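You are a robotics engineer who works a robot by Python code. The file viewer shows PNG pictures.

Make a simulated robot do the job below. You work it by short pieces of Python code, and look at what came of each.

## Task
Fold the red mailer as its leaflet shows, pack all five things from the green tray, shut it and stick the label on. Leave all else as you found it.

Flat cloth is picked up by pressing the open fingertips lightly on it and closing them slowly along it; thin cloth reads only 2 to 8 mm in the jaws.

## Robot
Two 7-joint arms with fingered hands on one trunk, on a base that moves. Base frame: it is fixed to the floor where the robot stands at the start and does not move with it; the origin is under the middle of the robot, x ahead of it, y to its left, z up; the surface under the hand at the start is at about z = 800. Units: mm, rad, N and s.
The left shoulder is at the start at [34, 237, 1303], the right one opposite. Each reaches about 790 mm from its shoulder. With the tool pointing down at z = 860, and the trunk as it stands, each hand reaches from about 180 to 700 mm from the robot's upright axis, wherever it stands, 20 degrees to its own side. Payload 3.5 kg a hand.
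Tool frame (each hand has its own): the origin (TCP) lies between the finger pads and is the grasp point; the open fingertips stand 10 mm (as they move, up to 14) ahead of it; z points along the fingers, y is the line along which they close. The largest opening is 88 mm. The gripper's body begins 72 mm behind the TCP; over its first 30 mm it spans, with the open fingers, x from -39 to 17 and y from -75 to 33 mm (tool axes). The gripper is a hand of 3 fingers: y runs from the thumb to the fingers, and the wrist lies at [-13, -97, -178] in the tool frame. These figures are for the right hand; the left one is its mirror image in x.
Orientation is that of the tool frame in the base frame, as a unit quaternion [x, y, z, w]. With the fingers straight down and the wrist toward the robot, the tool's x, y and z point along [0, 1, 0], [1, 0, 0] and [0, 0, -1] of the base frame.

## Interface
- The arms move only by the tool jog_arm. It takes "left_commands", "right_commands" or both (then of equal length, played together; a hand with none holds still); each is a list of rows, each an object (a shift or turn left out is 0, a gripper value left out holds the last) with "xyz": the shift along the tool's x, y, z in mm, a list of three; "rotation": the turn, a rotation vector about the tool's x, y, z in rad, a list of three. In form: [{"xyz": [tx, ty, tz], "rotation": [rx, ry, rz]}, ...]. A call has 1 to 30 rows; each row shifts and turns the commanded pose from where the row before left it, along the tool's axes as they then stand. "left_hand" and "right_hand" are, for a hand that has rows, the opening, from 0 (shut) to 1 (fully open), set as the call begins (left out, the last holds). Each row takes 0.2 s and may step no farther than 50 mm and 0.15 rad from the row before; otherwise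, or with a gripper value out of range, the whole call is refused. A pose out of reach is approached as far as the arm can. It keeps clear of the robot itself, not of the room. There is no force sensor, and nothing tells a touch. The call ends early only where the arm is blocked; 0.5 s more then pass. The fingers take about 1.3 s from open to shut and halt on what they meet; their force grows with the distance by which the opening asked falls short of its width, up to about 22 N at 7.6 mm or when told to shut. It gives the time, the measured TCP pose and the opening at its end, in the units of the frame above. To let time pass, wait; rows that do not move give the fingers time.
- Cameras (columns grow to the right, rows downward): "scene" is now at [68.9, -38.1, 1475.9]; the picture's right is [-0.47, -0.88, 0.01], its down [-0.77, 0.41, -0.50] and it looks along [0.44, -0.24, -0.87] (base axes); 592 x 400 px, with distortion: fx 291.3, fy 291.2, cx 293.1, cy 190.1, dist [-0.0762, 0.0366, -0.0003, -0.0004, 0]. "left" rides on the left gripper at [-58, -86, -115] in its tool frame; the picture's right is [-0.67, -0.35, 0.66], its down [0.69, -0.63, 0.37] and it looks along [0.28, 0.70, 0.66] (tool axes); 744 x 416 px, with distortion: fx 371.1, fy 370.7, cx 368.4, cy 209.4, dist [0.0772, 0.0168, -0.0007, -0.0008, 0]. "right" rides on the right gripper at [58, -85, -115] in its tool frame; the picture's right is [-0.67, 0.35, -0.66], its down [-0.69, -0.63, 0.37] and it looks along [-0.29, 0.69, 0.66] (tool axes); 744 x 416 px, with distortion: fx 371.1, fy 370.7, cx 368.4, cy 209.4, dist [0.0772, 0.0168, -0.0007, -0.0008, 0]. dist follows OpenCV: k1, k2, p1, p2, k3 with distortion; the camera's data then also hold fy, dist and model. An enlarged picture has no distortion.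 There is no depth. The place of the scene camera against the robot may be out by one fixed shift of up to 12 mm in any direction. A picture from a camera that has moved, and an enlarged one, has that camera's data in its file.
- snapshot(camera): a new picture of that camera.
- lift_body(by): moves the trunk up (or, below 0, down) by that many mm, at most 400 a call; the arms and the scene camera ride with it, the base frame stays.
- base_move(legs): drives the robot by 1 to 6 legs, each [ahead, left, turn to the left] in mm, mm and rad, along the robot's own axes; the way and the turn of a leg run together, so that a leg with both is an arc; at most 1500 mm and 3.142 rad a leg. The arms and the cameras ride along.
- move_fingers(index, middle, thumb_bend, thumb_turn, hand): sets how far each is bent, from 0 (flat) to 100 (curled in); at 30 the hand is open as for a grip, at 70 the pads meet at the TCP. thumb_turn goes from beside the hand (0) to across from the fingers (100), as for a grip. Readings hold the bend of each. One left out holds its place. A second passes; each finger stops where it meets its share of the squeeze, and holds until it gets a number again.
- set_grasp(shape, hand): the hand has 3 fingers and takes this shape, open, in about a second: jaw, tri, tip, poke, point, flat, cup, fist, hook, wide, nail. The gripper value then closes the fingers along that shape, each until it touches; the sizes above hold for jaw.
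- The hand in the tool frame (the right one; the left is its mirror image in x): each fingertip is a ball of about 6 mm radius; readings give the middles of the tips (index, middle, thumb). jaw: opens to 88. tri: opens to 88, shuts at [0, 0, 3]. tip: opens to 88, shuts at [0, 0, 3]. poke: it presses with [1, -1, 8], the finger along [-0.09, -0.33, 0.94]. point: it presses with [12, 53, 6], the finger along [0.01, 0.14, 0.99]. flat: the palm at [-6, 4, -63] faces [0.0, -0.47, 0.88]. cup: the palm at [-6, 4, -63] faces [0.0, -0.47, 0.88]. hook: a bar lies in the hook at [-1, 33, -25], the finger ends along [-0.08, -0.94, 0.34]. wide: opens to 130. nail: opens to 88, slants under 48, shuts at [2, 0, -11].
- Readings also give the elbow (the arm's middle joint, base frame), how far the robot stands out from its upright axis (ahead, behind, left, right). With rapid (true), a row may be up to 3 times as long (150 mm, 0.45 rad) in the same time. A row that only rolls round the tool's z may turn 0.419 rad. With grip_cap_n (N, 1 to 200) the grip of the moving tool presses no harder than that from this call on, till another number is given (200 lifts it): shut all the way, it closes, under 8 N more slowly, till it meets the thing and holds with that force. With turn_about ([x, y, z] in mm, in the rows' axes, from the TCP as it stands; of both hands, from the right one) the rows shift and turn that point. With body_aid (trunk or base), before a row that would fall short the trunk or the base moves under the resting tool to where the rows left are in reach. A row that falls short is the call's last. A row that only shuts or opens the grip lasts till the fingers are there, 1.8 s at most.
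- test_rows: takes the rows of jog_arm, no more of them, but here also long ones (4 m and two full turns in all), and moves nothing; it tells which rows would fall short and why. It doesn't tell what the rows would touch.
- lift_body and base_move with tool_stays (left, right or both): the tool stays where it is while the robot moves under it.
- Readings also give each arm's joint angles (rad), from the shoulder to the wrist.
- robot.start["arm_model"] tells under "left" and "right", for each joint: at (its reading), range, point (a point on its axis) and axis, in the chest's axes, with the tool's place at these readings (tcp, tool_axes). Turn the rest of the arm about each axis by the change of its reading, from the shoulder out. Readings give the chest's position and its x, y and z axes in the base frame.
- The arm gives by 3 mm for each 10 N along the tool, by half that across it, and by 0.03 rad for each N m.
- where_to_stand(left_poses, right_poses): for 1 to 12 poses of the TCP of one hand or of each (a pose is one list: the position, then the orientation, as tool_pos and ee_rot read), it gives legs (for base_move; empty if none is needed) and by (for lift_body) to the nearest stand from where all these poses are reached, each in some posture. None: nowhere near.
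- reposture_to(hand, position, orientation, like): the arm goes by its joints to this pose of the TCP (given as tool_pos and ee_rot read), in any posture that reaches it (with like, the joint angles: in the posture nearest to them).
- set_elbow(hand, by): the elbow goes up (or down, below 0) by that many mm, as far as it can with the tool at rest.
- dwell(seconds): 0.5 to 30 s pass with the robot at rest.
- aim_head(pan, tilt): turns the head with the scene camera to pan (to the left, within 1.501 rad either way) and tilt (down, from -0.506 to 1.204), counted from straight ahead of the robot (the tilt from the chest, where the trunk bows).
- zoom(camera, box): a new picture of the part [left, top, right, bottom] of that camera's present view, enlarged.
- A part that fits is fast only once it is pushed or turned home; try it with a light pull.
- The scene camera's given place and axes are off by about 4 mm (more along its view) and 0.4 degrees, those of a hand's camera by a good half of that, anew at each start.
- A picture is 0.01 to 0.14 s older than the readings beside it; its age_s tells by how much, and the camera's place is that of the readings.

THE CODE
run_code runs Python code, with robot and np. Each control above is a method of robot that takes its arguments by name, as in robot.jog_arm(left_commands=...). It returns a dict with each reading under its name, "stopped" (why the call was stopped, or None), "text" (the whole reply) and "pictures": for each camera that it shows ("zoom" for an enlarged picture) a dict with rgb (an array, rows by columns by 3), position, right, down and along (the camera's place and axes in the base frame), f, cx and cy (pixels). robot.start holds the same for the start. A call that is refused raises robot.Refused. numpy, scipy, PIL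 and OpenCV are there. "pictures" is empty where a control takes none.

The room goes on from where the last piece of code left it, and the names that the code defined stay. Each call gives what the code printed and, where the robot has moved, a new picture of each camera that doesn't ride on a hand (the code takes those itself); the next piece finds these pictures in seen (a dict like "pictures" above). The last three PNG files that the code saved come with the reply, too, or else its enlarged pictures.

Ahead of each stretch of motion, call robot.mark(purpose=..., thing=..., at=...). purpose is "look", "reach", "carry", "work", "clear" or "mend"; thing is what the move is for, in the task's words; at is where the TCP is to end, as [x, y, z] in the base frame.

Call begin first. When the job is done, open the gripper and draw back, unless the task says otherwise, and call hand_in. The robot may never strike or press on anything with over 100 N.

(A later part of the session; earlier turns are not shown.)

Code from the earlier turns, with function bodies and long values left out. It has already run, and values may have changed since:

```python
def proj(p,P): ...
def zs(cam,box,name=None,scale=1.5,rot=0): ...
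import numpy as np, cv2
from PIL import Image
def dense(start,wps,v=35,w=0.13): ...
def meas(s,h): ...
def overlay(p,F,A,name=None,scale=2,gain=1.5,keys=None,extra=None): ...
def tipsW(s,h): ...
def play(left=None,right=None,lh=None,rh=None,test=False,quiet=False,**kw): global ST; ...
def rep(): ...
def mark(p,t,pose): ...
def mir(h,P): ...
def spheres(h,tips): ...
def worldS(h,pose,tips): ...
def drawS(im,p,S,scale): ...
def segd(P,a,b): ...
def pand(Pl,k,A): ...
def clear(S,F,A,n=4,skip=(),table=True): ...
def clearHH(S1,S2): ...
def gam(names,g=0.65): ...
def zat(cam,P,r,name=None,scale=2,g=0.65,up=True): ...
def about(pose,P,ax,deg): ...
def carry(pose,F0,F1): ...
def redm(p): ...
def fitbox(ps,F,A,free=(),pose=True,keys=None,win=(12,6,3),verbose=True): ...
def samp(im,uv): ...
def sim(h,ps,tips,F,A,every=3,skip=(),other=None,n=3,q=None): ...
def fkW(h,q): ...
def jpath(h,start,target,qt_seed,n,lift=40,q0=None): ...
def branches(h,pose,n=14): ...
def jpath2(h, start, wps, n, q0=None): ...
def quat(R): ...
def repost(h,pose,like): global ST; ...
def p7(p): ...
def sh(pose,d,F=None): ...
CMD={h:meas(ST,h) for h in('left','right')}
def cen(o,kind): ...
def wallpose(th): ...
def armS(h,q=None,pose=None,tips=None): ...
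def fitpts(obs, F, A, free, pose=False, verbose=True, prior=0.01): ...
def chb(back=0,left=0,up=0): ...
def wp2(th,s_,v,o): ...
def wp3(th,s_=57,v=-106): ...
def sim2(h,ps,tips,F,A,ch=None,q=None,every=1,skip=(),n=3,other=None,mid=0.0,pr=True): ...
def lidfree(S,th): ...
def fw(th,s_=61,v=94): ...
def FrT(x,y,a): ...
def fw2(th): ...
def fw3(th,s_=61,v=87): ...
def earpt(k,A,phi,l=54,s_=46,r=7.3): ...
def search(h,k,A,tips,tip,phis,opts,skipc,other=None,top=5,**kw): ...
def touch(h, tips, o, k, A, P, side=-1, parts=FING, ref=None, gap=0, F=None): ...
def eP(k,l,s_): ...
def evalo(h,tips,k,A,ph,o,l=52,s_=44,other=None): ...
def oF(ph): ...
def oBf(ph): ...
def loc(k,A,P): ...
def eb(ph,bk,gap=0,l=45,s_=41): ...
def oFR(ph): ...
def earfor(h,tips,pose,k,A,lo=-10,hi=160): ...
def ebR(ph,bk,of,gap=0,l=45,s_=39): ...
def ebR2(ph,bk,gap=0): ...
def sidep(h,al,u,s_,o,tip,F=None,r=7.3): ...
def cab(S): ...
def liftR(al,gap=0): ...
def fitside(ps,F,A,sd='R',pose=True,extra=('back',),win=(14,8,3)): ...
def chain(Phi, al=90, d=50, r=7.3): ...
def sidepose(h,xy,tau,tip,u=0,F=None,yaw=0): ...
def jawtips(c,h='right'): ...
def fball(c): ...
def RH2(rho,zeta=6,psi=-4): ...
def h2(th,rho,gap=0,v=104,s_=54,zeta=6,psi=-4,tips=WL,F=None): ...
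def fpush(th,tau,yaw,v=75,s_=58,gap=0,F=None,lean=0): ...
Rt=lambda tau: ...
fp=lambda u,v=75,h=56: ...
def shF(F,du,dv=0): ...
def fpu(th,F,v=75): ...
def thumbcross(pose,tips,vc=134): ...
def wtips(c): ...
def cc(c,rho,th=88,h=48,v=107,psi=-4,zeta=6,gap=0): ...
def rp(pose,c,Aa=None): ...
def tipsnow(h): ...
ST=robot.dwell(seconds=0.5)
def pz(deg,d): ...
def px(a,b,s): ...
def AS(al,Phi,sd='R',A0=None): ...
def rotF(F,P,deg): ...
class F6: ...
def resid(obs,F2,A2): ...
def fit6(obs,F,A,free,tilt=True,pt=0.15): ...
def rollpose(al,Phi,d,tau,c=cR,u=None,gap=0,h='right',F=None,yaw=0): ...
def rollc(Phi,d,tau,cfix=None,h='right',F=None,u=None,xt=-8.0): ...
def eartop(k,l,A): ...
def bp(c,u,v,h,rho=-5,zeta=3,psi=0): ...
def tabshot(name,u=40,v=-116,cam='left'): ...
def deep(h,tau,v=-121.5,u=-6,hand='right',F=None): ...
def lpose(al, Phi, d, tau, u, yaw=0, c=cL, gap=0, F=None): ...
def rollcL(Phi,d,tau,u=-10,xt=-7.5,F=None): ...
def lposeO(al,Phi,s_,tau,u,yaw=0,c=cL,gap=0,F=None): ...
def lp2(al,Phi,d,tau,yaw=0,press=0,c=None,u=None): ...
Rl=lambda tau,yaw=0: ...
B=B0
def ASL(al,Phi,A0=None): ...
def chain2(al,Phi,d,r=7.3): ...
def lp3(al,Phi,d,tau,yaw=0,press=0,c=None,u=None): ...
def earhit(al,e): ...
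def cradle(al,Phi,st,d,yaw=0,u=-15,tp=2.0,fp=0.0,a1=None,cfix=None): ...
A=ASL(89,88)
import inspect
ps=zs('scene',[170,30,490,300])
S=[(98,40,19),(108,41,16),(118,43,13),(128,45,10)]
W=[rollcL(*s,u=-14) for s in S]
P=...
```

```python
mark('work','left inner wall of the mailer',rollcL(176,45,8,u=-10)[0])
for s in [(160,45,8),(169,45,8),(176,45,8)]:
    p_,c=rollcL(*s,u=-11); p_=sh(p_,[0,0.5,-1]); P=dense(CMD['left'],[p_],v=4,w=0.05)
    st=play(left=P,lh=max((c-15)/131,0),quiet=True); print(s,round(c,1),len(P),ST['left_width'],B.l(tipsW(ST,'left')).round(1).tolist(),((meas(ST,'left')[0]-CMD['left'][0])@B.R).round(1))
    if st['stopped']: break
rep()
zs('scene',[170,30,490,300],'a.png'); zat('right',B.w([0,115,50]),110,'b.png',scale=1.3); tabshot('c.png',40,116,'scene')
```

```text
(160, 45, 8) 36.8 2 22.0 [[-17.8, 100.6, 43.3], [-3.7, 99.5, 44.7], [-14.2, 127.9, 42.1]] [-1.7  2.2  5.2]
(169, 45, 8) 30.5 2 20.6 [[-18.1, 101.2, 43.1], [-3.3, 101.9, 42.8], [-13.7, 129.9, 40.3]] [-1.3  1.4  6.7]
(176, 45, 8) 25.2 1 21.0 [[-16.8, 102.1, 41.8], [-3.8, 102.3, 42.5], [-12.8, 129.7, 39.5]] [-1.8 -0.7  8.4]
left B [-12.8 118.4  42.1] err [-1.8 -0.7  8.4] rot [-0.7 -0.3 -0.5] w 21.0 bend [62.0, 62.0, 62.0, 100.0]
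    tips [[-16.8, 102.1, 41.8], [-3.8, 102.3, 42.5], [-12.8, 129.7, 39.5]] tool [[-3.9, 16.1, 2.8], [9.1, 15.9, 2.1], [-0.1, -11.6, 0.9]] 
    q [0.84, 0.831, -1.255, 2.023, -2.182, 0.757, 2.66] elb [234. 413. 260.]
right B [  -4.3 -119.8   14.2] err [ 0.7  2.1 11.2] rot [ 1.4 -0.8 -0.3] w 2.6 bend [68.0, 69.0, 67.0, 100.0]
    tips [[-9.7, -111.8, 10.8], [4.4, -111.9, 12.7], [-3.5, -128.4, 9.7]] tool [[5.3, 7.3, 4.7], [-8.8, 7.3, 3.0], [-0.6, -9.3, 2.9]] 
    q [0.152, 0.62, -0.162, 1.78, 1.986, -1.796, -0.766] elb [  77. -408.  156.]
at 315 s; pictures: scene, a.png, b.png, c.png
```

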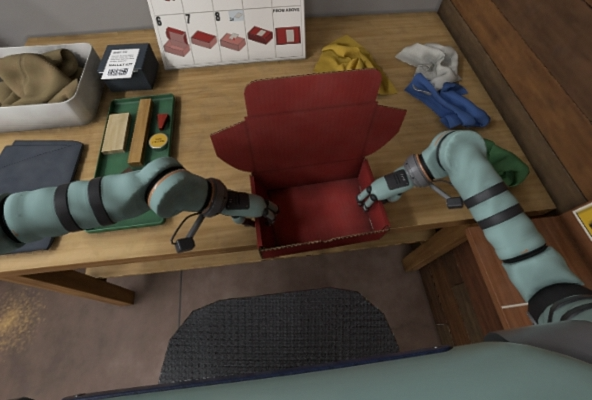

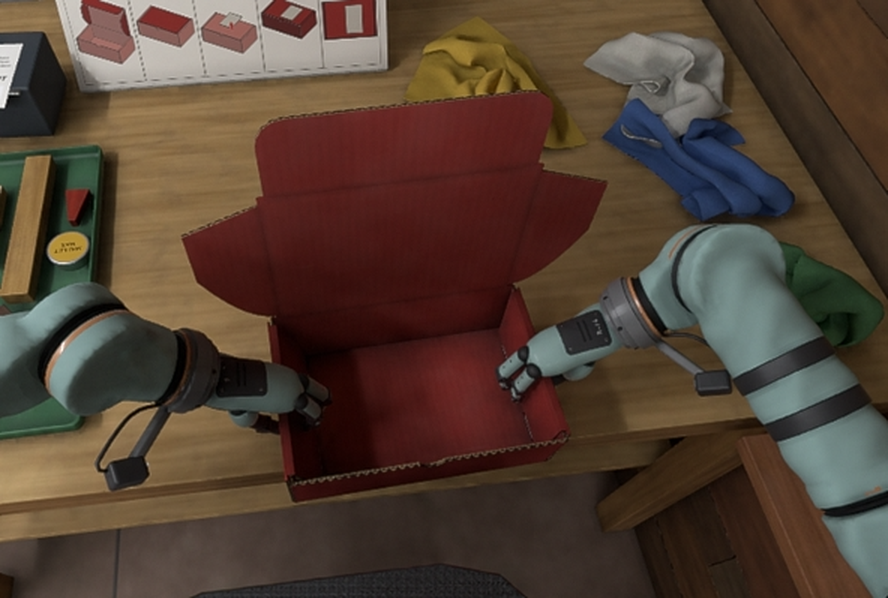

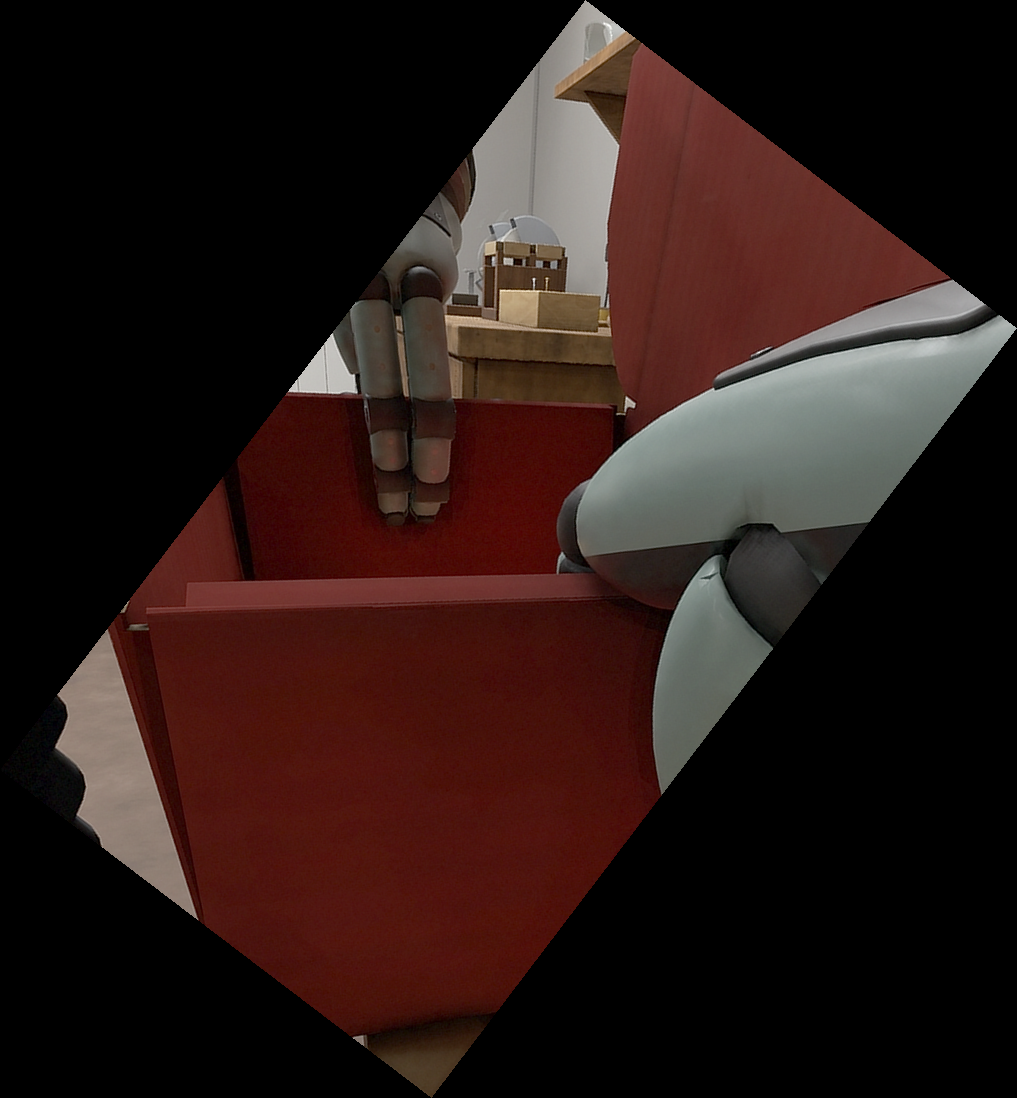

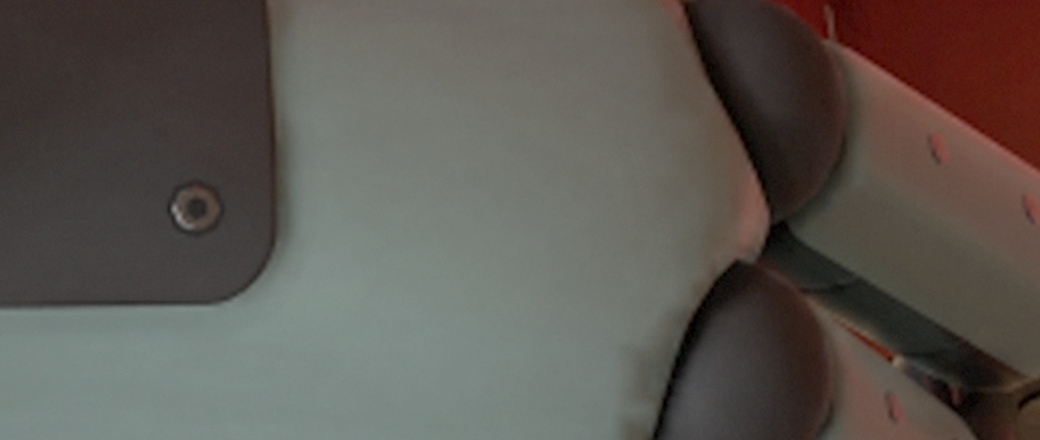

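```python
z=zat('scene',B.w([0,110,20]),70,'a.png',scale=2.2,g=0.5)
im=Image.open('a.png'); 
for P in ([55,114,2.2],[25,114,2.2],[-25,114,2.2],[-55,114,2.2],[55,100,2.2],[25,100,2.2],[-25,100,2.2],[-55,100,2.2]):
    print(P,((proj(z,B.w(P))[0]+0.5)*2.2).round(0))
zat('left',B.w([-60,115,50]),55,'b.png',scale=1.5)
```

```text
[55, 114, 2.2] [611. 195.]
[25, 114, 2.2] [632. 355.]
[-25, 114, 2.2] [670. 637.]
[-55, 114, 2.2] [693. 817.]
[55, 100, 2.2] [693. 183.]
[25, 100, 2.2] [716. 342.]
[-25, 100, 2.2] [756. 624.]
[-55, 100, 2.2] [782. 803.]
at 315 s; pictures: a.png, b.png
```

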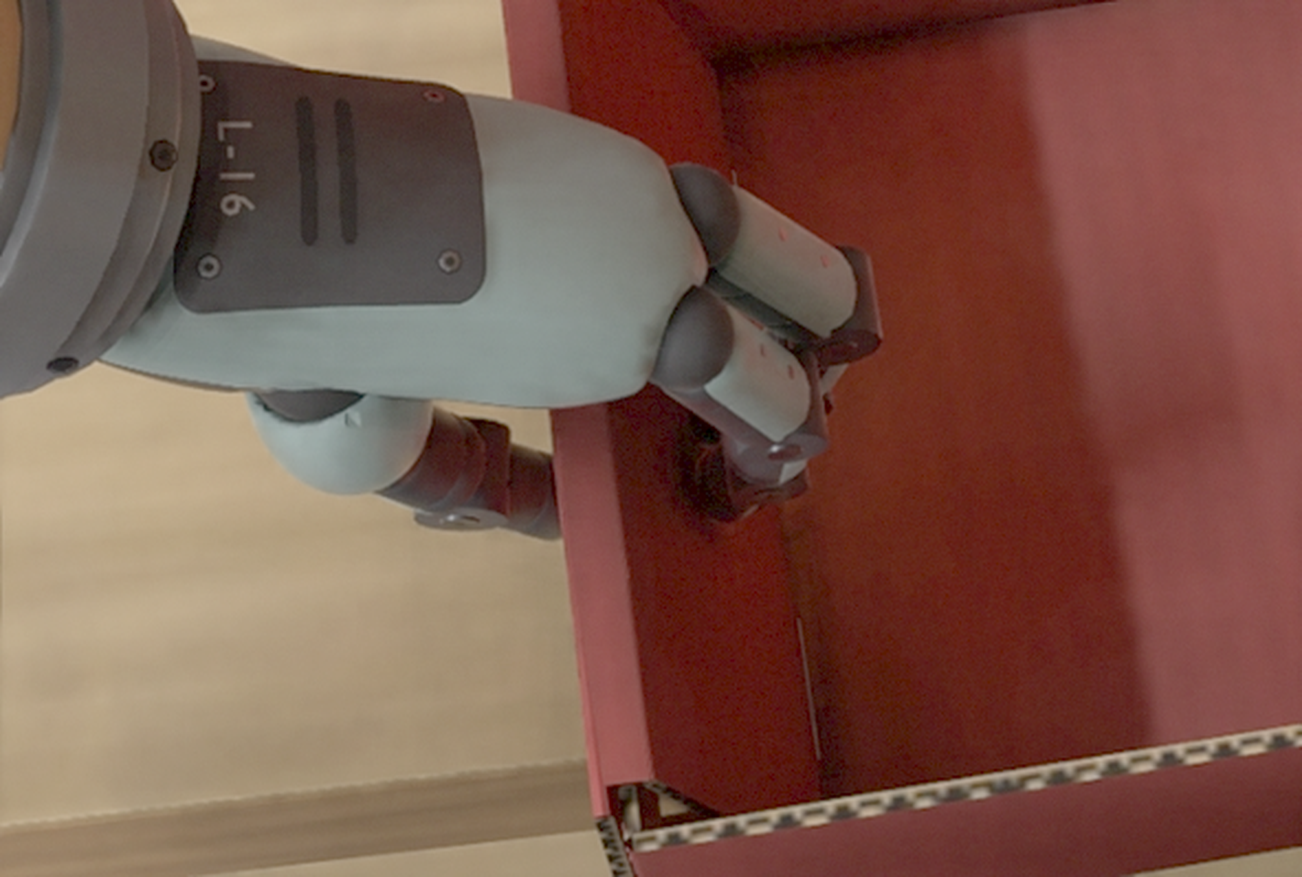

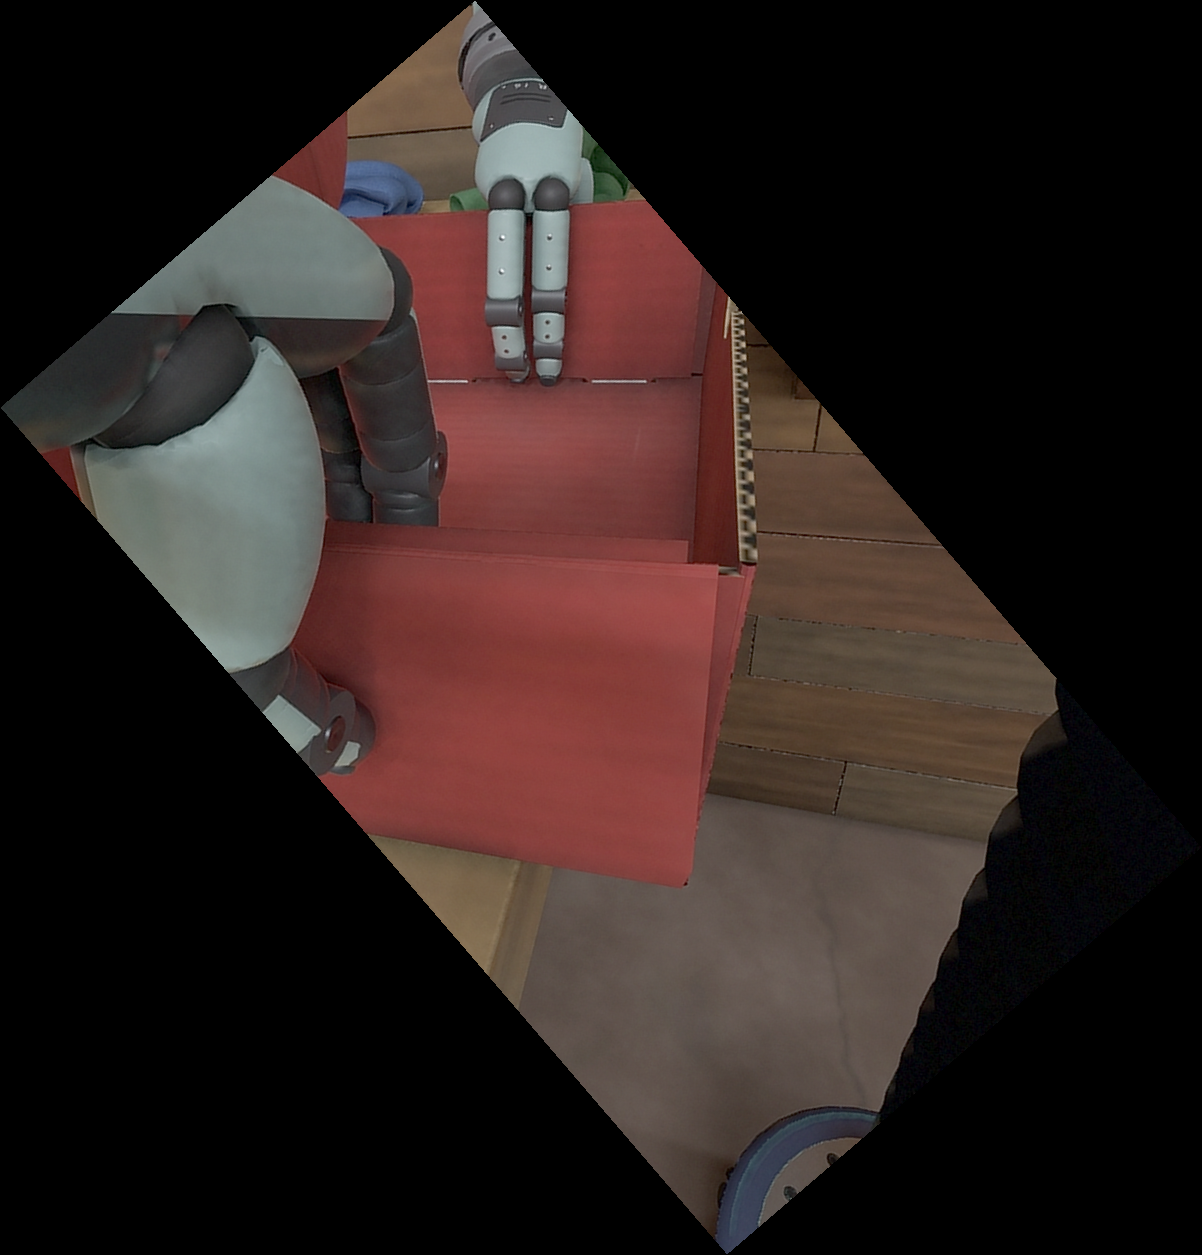

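```python
p_=sh(CMD['left'],[-0.5,0.5,9]); P=dense(CMD['left'],[p_],v=3,w=0.05)
mark('work','left inner wall of the mailer',p_)
play(left=P+[p_]*3,lh=0.0)
z=zat('scene',B.w([0,110,20]),70,'a.png',scale=2.2,g=0.5)
```

```text
left B [-12.4 118.2  43.7] err [-0.9 -1.4  1. ] rot [-0.4 -0.2 -0.5] w 19.5 bend [61.0, 61.0, 63.0, 100.0]
    tips [[-16.5, 101.9, 43.3], [-3.8, 101.3, 44.4], [-12.4, 127.9, 41.9]] tool [[-3.9, 16.1, 2.8], [8.8, 16.7, 1.8], [0.0, -9.9, 0.4]] 
    q [0.841, 0.838, -1.251, 2.032, -2.18, 0.766, 2.662] elb [232. 414. 260.]
right B [  -4.2 -119.7   14.2] err [ 0.8  2.2 11.2] rot [ 1.4 -0.8 -0.3] w 2.6 bend [68.0, 69.0, 67.0, 100.0]
    tips [[-9.6, -111.8, 10.8], [4.5, -111.9, 12.7], [-3.4, -128.4, 9.7]] tool [[5.3, 7.3, 4.7], [-8.8, 7.3, 3.0], [-0.6, -9.3, 2.9]] 
    q [0.15, 0.62, -0.162, 1.784, 1.986, -1.796, -0.764] elb [  71. -409.  159.]
at 316 s; pictures: scene, a.png
```

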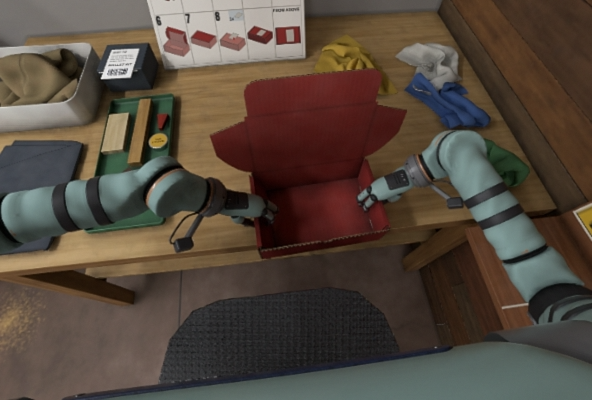

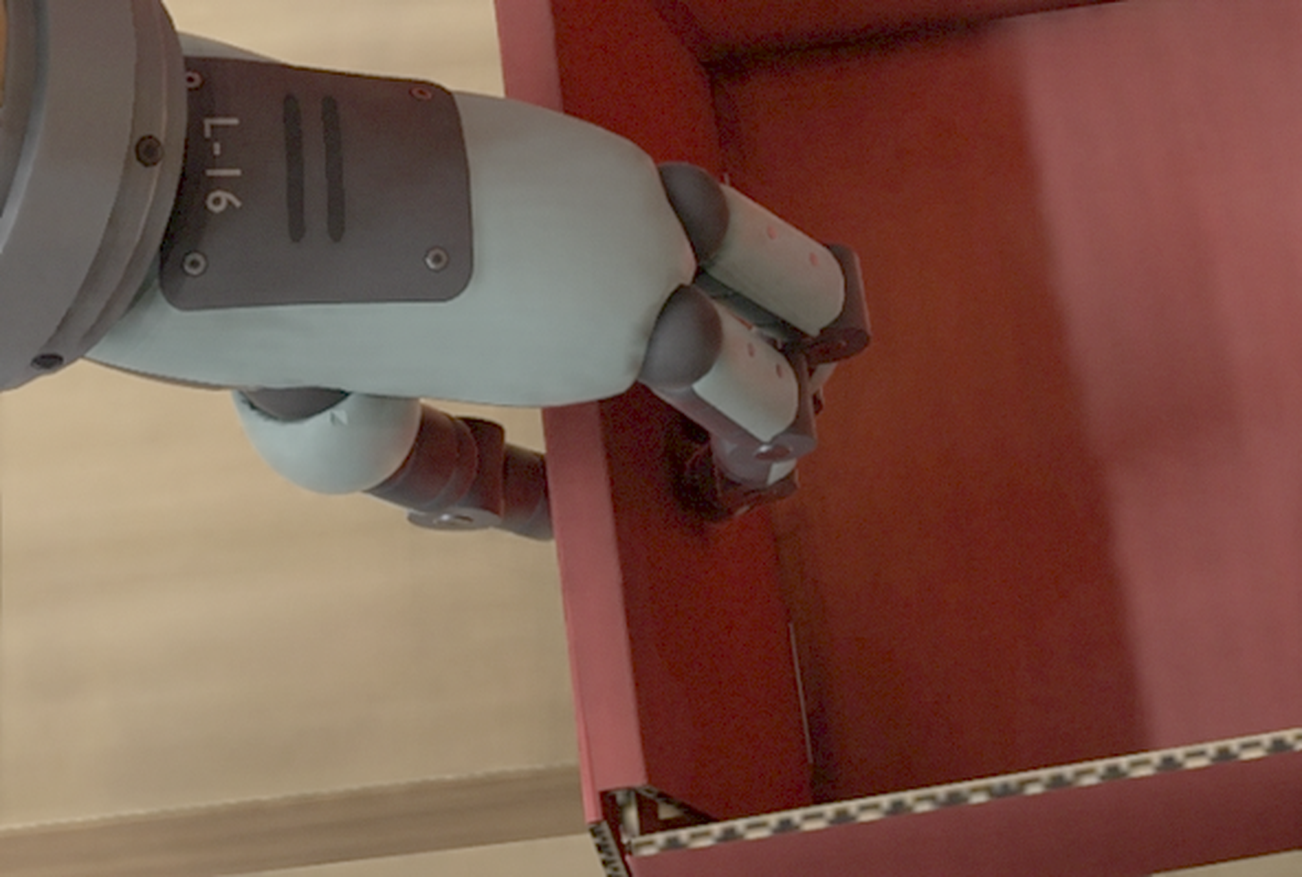

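```python
import linecache
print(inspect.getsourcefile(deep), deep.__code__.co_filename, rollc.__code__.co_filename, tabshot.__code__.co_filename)
print(''.join(inspect.findsource(deep)[0]))
print('------')
print(''.join(inspect.findsource(rollc)[0]))
print('------')
print(''.join(inspect.findsource(tabshot)[0]))
```

```text
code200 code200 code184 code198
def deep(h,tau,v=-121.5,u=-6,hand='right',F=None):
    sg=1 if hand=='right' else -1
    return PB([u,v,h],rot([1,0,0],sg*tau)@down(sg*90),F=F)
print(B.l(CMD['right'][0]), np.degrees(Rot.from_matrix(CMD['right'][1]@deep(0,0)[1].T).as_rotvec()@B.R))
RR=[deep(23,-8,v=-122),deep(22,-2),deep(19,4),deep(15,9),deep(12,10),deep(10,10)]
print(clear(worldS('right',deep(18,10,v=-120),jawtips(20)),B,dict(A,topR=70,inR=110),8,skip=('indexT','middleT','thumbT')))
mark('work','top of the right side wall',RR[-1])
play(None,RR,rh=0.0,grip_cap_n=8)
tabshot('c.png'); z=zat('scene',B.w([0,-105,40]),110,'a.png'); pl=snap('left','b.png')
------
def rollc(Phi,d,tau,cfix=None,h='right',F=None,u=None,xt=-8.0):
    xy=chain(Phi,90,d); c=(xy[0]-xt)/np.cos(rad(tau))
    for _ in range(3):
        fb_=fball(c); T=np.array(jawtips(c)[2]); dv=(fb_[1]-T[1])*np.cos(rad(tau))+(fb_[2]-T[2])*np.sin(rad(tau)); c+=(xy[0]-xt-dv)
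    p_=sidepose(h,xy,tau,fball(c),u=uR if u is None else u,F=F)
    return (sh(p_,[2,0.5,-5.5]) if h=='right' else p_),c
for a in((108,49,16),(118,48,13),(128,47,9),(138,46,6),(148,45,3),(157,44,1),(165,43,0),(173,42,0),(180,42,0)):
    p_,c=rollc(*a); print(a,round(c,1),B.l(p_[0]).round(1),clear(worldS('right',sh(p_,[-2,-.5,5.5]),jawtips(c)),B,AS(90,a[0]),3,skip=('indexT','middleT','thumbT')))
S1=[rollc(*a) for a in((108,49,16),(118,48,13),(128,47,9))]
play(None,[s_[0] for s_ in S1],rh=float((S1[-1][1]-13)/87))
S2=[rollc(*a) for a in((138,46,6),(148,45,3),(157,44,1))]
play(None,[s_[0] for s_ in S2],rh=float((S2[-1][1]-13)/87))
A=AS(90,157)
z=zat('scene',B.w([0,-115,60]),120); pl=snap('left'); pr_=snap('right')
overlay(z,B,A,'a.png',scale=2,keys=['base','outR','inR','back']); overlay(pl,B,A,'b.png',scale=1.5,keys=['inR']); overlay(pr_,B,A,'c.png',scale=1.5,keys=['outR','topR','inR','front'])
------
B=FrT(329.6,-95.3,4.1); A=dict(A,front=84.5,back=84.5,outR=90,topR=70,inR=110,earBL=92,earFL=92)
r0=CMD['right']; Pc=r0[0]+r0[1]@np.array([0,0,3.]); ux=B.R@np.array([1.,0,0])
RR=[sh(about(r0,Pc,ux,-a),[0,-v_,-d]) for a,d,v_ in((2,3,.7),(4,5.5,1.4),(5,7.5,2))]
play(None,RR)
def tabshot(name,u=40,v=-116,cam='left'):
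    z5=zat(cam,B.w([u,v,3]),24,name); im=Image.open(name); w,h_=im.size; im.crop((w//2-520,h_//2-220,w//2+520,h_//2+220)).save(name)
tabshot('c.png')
at 316 s; pictures: none, as the robot has not moved
```

```python
l0=CMD['left']; Tt=tipsW(ST,'left')[2]+B.R@np.array([0,-6,0.]); ux=B.R@np.array([1.,0,0])
LL=[sh(about(l0,Tt,ux,-a),[0,v_,-d]) for a,v_,d in((3.5,1.5,0.5),(7,3,1),(10.5,4.5,1),(14,6,1),(14,6.5,1))]
play(LL,None,test=True)
mark('work','left inner wall of the mailer',LL[-1])
play(LL+[LL[-1]]*2,None)
z=zat('scene',B.w([0,110,20]),70,'a.png',scale=2.2,g=0.5)
```

```text
every row is in reach
left fingertips at the last pose, as now bent (base frame): [[303.0, -54.0, 844.0], [316.0, -57.0, 845.0], [311.0, -30.0, 836.0]]
left B [-13.3 124.   42. ] err [-1.8 -2.4 -0.2] rot [ 0.3  0.2 -0.3] w 17.8 bend [59.0, 58.0, 65.0, 100.0]
    tips [[-15.8, 106.2, 44.6], [-3.2, 104.7, 45.5], [-12.8, 130.7, 39.4]] tool [[-2.4, 17.5, 4.2], [10.2, 19.2, 3.8], [0.4, -7.2, -0.1]] 
    q [0.7, 0.895, -1.19, 1.981, -1.735, 0.515, 2.257] elb [196. 435. 250.]
right B [  -4.2 -119.5   14.2] err [ 0.8  2.3 11.2] rot [ 1.4 -0.8 -0.3] w 2.4 bend [68.0, 69.0, 68.0, 100.0]
    tips [[-9.6, -111.6, 10.8], [4.4, -111.7, 12.7], [-4.2, -127.5, 10.7]] tool [[5.3, 7.3, 4.7], [-8.8, 7.3, 3.0], [0.1, -8.5, 2.0]] 
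    q [0.15, 0.62, -0.164, 1.785, 1.984, -1.796, -0.763] elb [  71. -409.  159.]
at 318 s; pictures: scene, a.png
```

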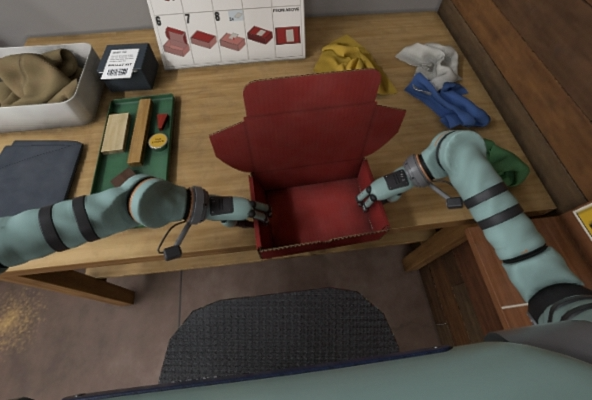

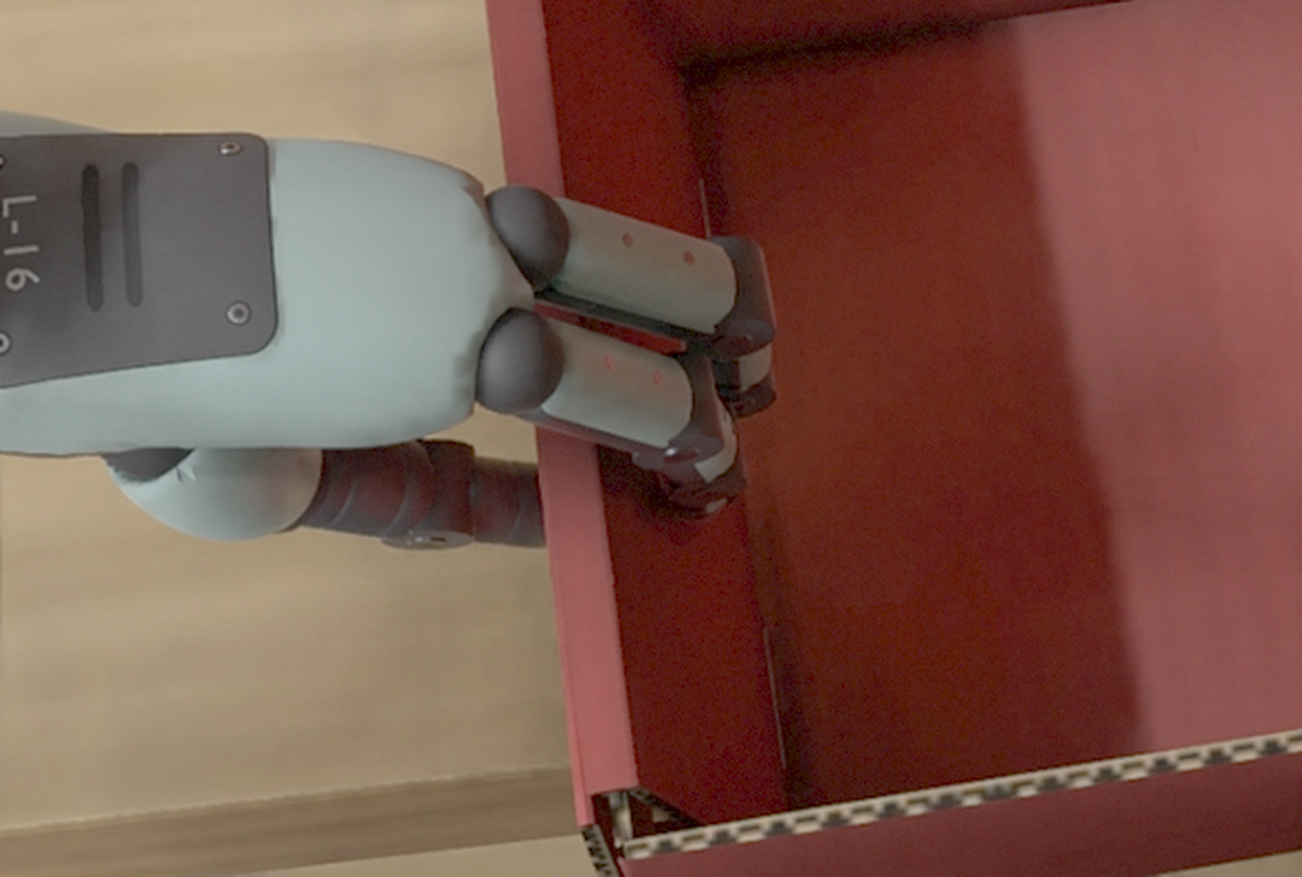

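```python
z1=zat('scene',B.w([-72,116,70]),16,'a.png',scale=2.0,g=0.5)
z2=zat('left',B.w([-72,118,74]),16,'b.png',scale=1.6,g=0.6)
z3=zat('right',B.w([60,118,74]),30,'c.png',scale=1.6,g=0.5)
print(B.l(z2['position']),B.l(z3['position']),B.l(z1['position']))
```

```text
[-70.196 246.241 116.557] [ -63.309 -224.761  109.123] [-232.126   94.344  585.05 ]
at 318 s; pictures: a.png, b.png, c.png
```

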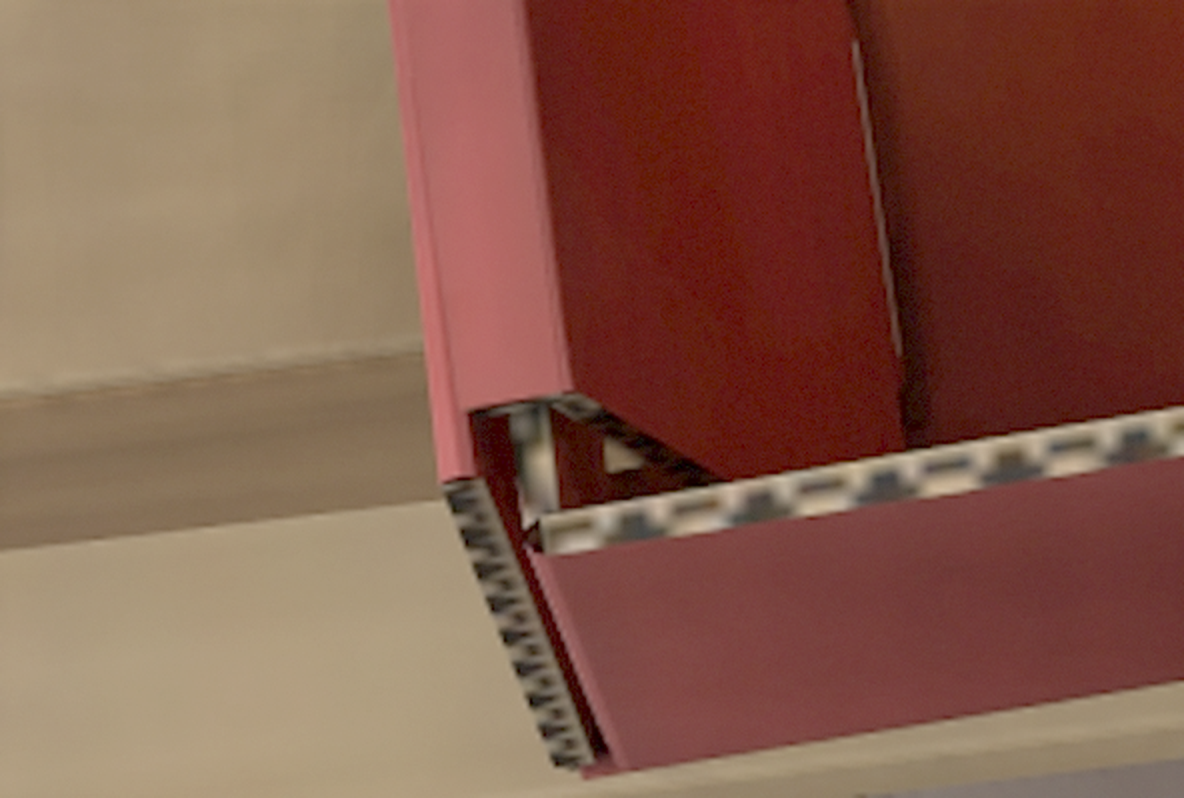

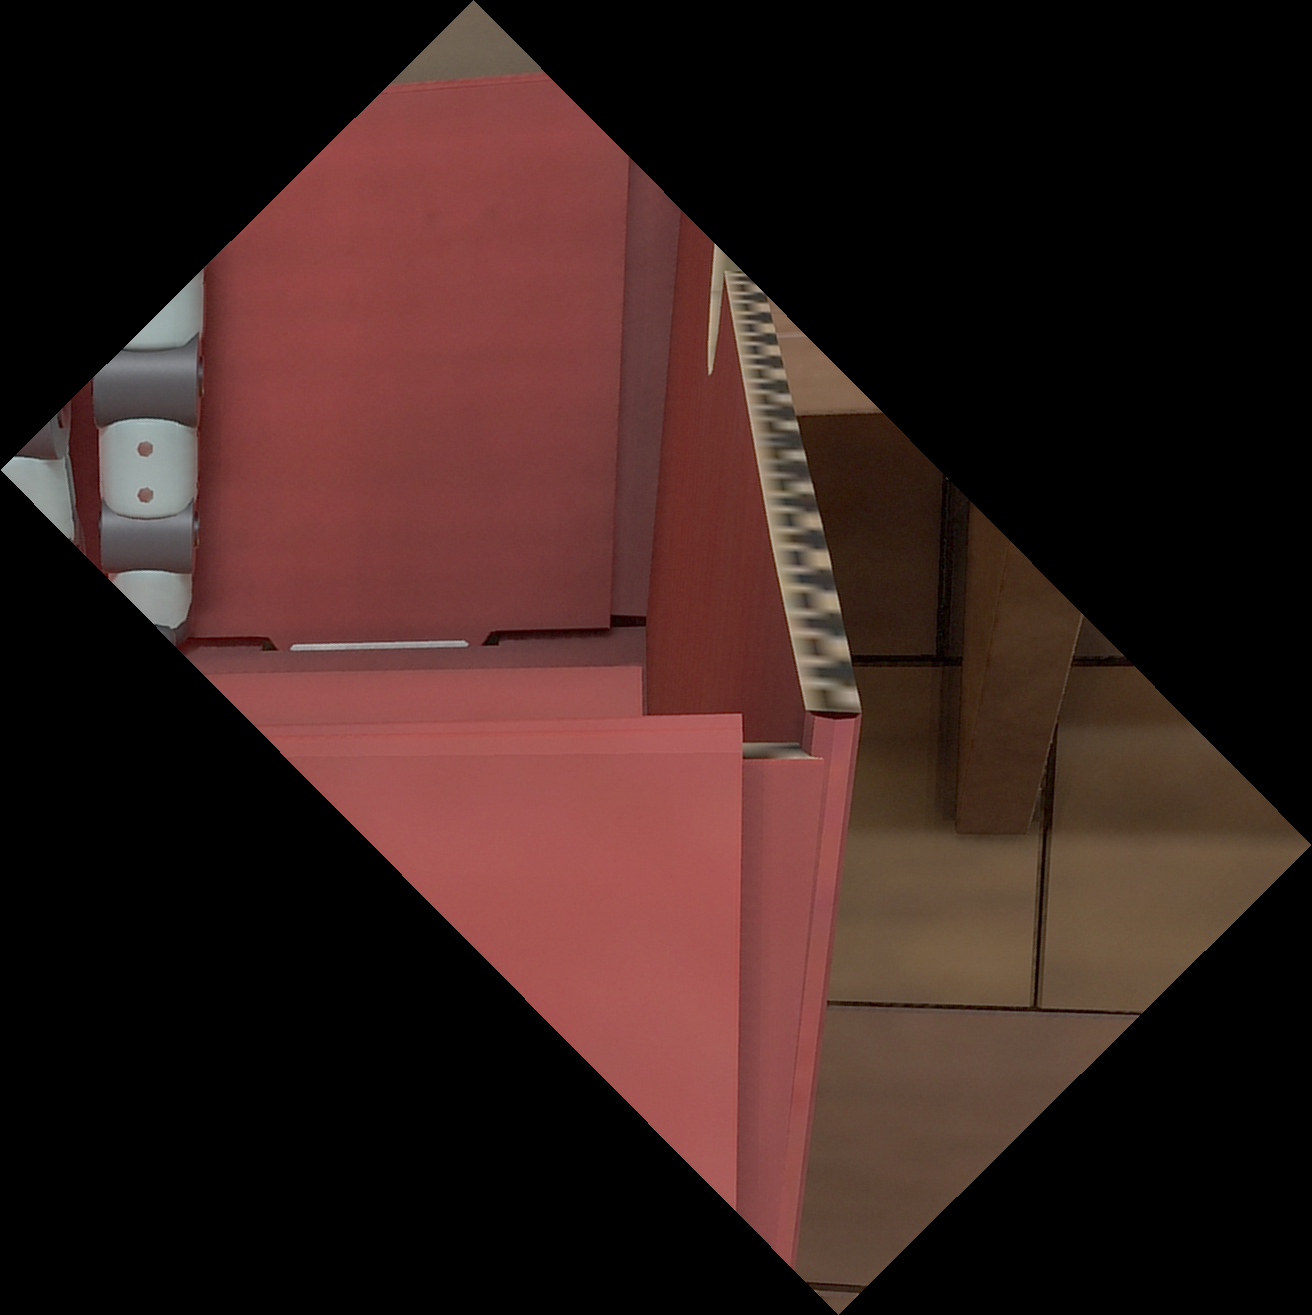

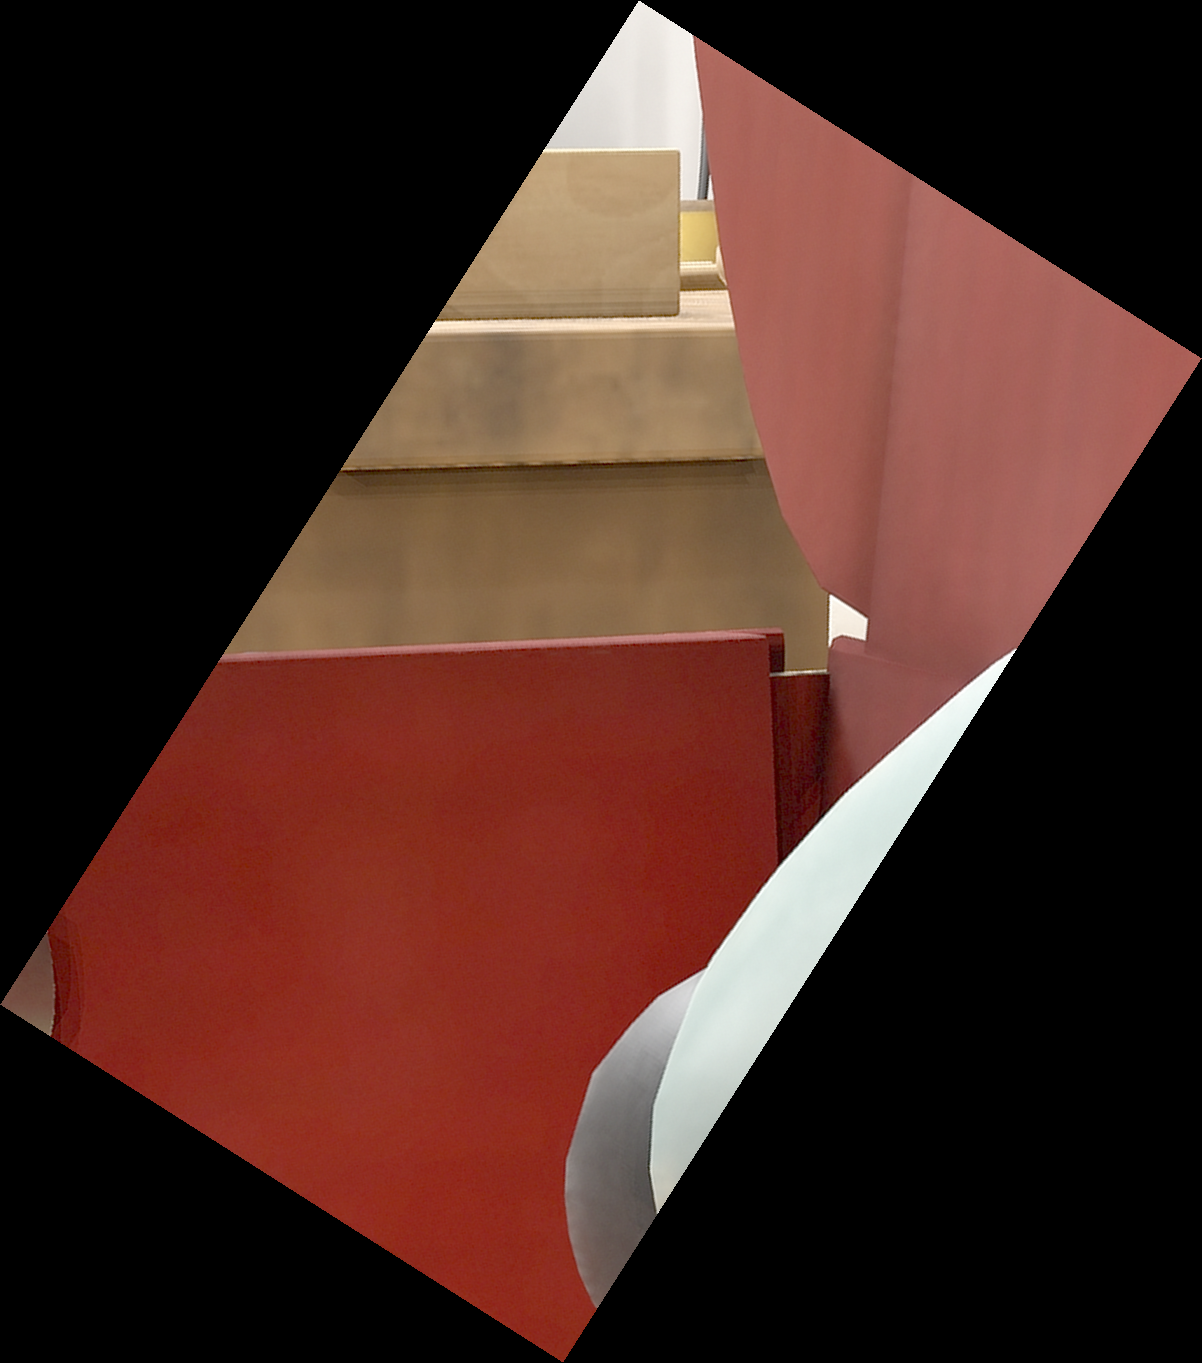

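```python
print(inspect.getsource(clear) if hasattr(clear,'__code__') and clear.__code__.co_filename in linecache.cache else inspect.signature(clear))
A=dict(A,outL=90,topL=90,inL=75,earBL=90,earFL=90,back=85,front=85)
for tau in (0,4,8,12):
  for h_ in (26,22,19):
    p_=deep(h_,tau,v=114.5,u=-11,hand='left'); T=jawtips(33,'left')
    print(tau,h_,B.l(p_[0]+np.array(T)@p_[1].T).round(0).tolist(),clear(worldS('left',p_,T),B,A,4,skip=('indexT','middleT','thumbT')))
p_=deep(17,10,v=121,u=-11,hand='left'); T=jawtips(21,'left'); print(clear(worldS('left',p_,T),B,dict(A,inL=90),4,skip=('indexT','middleT','thumbT')))
```

```text
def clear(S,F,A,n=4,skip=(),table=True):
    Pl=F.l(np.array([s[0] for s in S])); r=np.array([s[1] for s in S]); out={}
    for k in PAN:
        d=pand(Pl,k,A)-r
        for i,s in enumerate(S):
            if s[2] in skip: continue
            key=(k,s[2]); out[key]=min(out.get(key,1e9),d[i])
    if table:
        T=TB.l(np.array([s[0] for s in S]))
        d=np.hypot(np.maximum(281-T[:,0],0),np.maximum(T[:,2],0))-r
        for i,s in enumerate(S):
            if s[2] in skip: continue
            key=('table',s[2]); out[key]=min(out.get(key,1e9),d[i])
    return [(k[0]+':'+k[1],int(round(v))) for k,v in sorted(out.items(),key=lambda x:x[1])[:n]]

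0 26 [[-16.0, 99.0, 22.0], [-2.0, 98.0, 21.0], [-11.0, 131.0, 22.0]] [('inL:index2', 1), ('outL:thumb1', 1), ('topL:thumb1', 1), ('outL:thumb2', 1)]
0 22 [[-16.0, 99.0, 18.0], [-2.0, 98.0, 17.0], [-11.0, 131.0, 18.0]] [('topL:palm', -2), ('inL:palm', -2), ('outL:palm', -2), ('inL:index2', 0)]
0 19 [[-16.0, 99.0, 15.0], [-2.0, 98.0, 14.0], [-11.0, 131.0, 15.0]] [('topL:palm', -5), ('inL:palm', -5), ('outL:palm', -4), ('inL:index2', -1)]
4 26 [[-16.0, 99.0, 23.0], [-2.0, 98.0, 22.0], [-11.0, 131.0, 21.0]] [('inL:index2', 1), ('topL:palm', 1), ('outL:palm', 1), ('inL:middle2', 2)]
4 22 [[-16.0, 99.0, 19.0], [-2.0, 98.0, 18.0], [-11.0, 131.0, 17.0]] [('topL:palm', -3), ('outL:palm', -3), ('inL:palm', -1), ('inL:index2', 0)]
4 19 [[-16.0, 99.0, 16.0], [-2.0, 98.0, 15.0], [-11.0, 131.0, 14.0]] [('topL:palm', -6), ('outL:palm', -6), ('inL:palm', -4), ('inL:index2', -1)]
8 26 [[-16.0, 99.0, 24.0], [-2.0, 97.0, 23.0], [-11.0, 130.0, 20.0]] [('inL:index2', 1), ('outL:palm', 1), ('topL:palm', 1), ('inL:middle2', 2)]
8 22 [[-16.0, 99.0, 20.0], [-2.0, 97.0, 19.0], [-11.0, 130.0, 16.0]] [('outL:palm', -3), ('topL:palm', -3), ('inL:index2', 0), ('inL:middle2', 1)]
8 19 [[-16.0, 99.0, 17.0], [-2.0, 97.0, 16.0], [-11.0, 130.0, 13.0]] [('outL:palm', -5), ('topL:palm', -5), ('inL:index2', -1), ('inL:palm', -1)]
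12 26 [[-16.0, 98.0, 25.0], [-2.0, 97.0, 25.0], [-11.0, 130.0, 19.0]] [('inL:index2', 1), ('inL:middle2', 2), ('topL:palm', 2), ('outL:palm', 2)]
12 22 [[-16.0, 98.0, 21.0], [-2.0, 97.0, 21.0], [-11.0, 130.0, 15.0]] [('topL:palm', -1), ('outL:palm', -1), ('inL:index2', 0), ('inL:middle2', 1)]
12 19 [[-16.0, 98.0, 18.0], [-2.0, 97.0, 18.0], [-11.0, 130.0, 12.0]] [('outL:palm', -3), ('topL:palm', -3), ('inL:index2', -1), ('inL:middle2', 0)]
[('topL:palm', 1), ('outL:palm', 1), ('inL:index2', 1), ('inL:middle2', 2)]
at 318 s; pictures: none, as the robot has not moved
```

```python
D=[deep(41,20,v=119.5,u=-11,hand='left'),deep(36,17,v=117.5,u=-11,hand='left'),deep(30,14,v=116,u=-11,hand='left'),deep(25,12,v=115,u=-11,hand='left')]
play(D,None,test=True)
mark('work','left inner wall of the mailer',deep(24,14,v=122,u=-11,hand='left'))
play(D,None,lh=(32-13)/131)
D2=[deep(h_,t_,v=v_,u=-11,hand='left') for h_,t_,v_ in((25,12.5,117),(25,13,119),(24.5,14,121),(24.5,14,122.5))]
if not ST['stopped']: play(D2+[D2[-1]]*3,None,lh=0.0)
z=zat('scene',B.w([0,110,20]),70,'a.png',scale=2.2,g=0.5)
```

```text
every row is in reach
left fingertips at the last pose, as now bent (base frame): [[302.0, -68.0, 823.0], [315.0, -71.0, 823.0], [310.0, -44.0, 822.0]]
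left B [-12.3 115.1  28.6] err [-1.3  0.1  3.6] rot [-0.1  0.   0.2] w 20.9 bend [60.0, 59.0, 62.0, 100.0]
    tips [[-17.2, 97.3, 29.5], [-1.8, 98.1, 29.0], [-12.5, 128.9, 23.3]] tool [[-4.9, 17.6, 2.9], [10.5, 16.8, 3.2], [-0.1, -14.6, 2.3]] 
    q [0.799, 0.831, -1.264, 1.979, -2.103, 0.651, 2.597] elb [222. 415. 253.]
right B [  -4.2 -119.4   14.2] err [ 0.8  2.5 11.2] rot [ 1.4 -0.8 -0.3] w 2.4 bend [68.0, 69.0, 67.0, 100.0]
    tips [[-9.5, -111.5, 10.8], [4.5, -111.6, 12.7], [-4.1, -127.4, 10.7]] tool [[5.3, 7.3, 4.7], [-8.8, 7.3, 3.0], [0.1, -8.5, 2.0]] 
    q [0.15, 0.621, -0.161, 1.784, 1.988, -1.796, -0.764] elb [  72. -408.  154.]
left B [-12.3 120.4  25.9] err [-1.3 -2.1  1.4] rot [-0.1  0.  -0.3] w 17.9 bend [60.0, 59.0, 65.0, 100.0]
    tips [[-16.6, 103.4, 27.3], [-3.6, 101.7, 28.4], [-12.2, 129.4, 22.7]] tool [[-4.2, 16.9, 2.8], [8.8, 18.7, 2.1], [0.1, -9.5, 0.9]] 
    q [0.78, 0.852, -1.26, 1.97, -2.005, 0.6, 2.51] elb [218. 420. 250.]
right B [  -4.1 -119.5   14.2] err [ 0.9  2.4 11.2] rot [ 1.4 -0.8 -0.3] w 2.4 bend [68.0, 69.0, 68.0, 100.0]
    tips [[-9.5, -111.6, 10.8], [4.5, -111.7, 12.7], [-4.1, -127.5, 10.7]] tool [[5.3, 7.3, 4.7], [-8.8, 7.3, 3.0], [0.1, -8.5, 2.0]] 
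    q [0.15, 0.621, -0.162, 1.785, 1.988, -1.796, -0.763] elb [  76. -408.  153.]
at 320 s; pictures: scene, a.png
```

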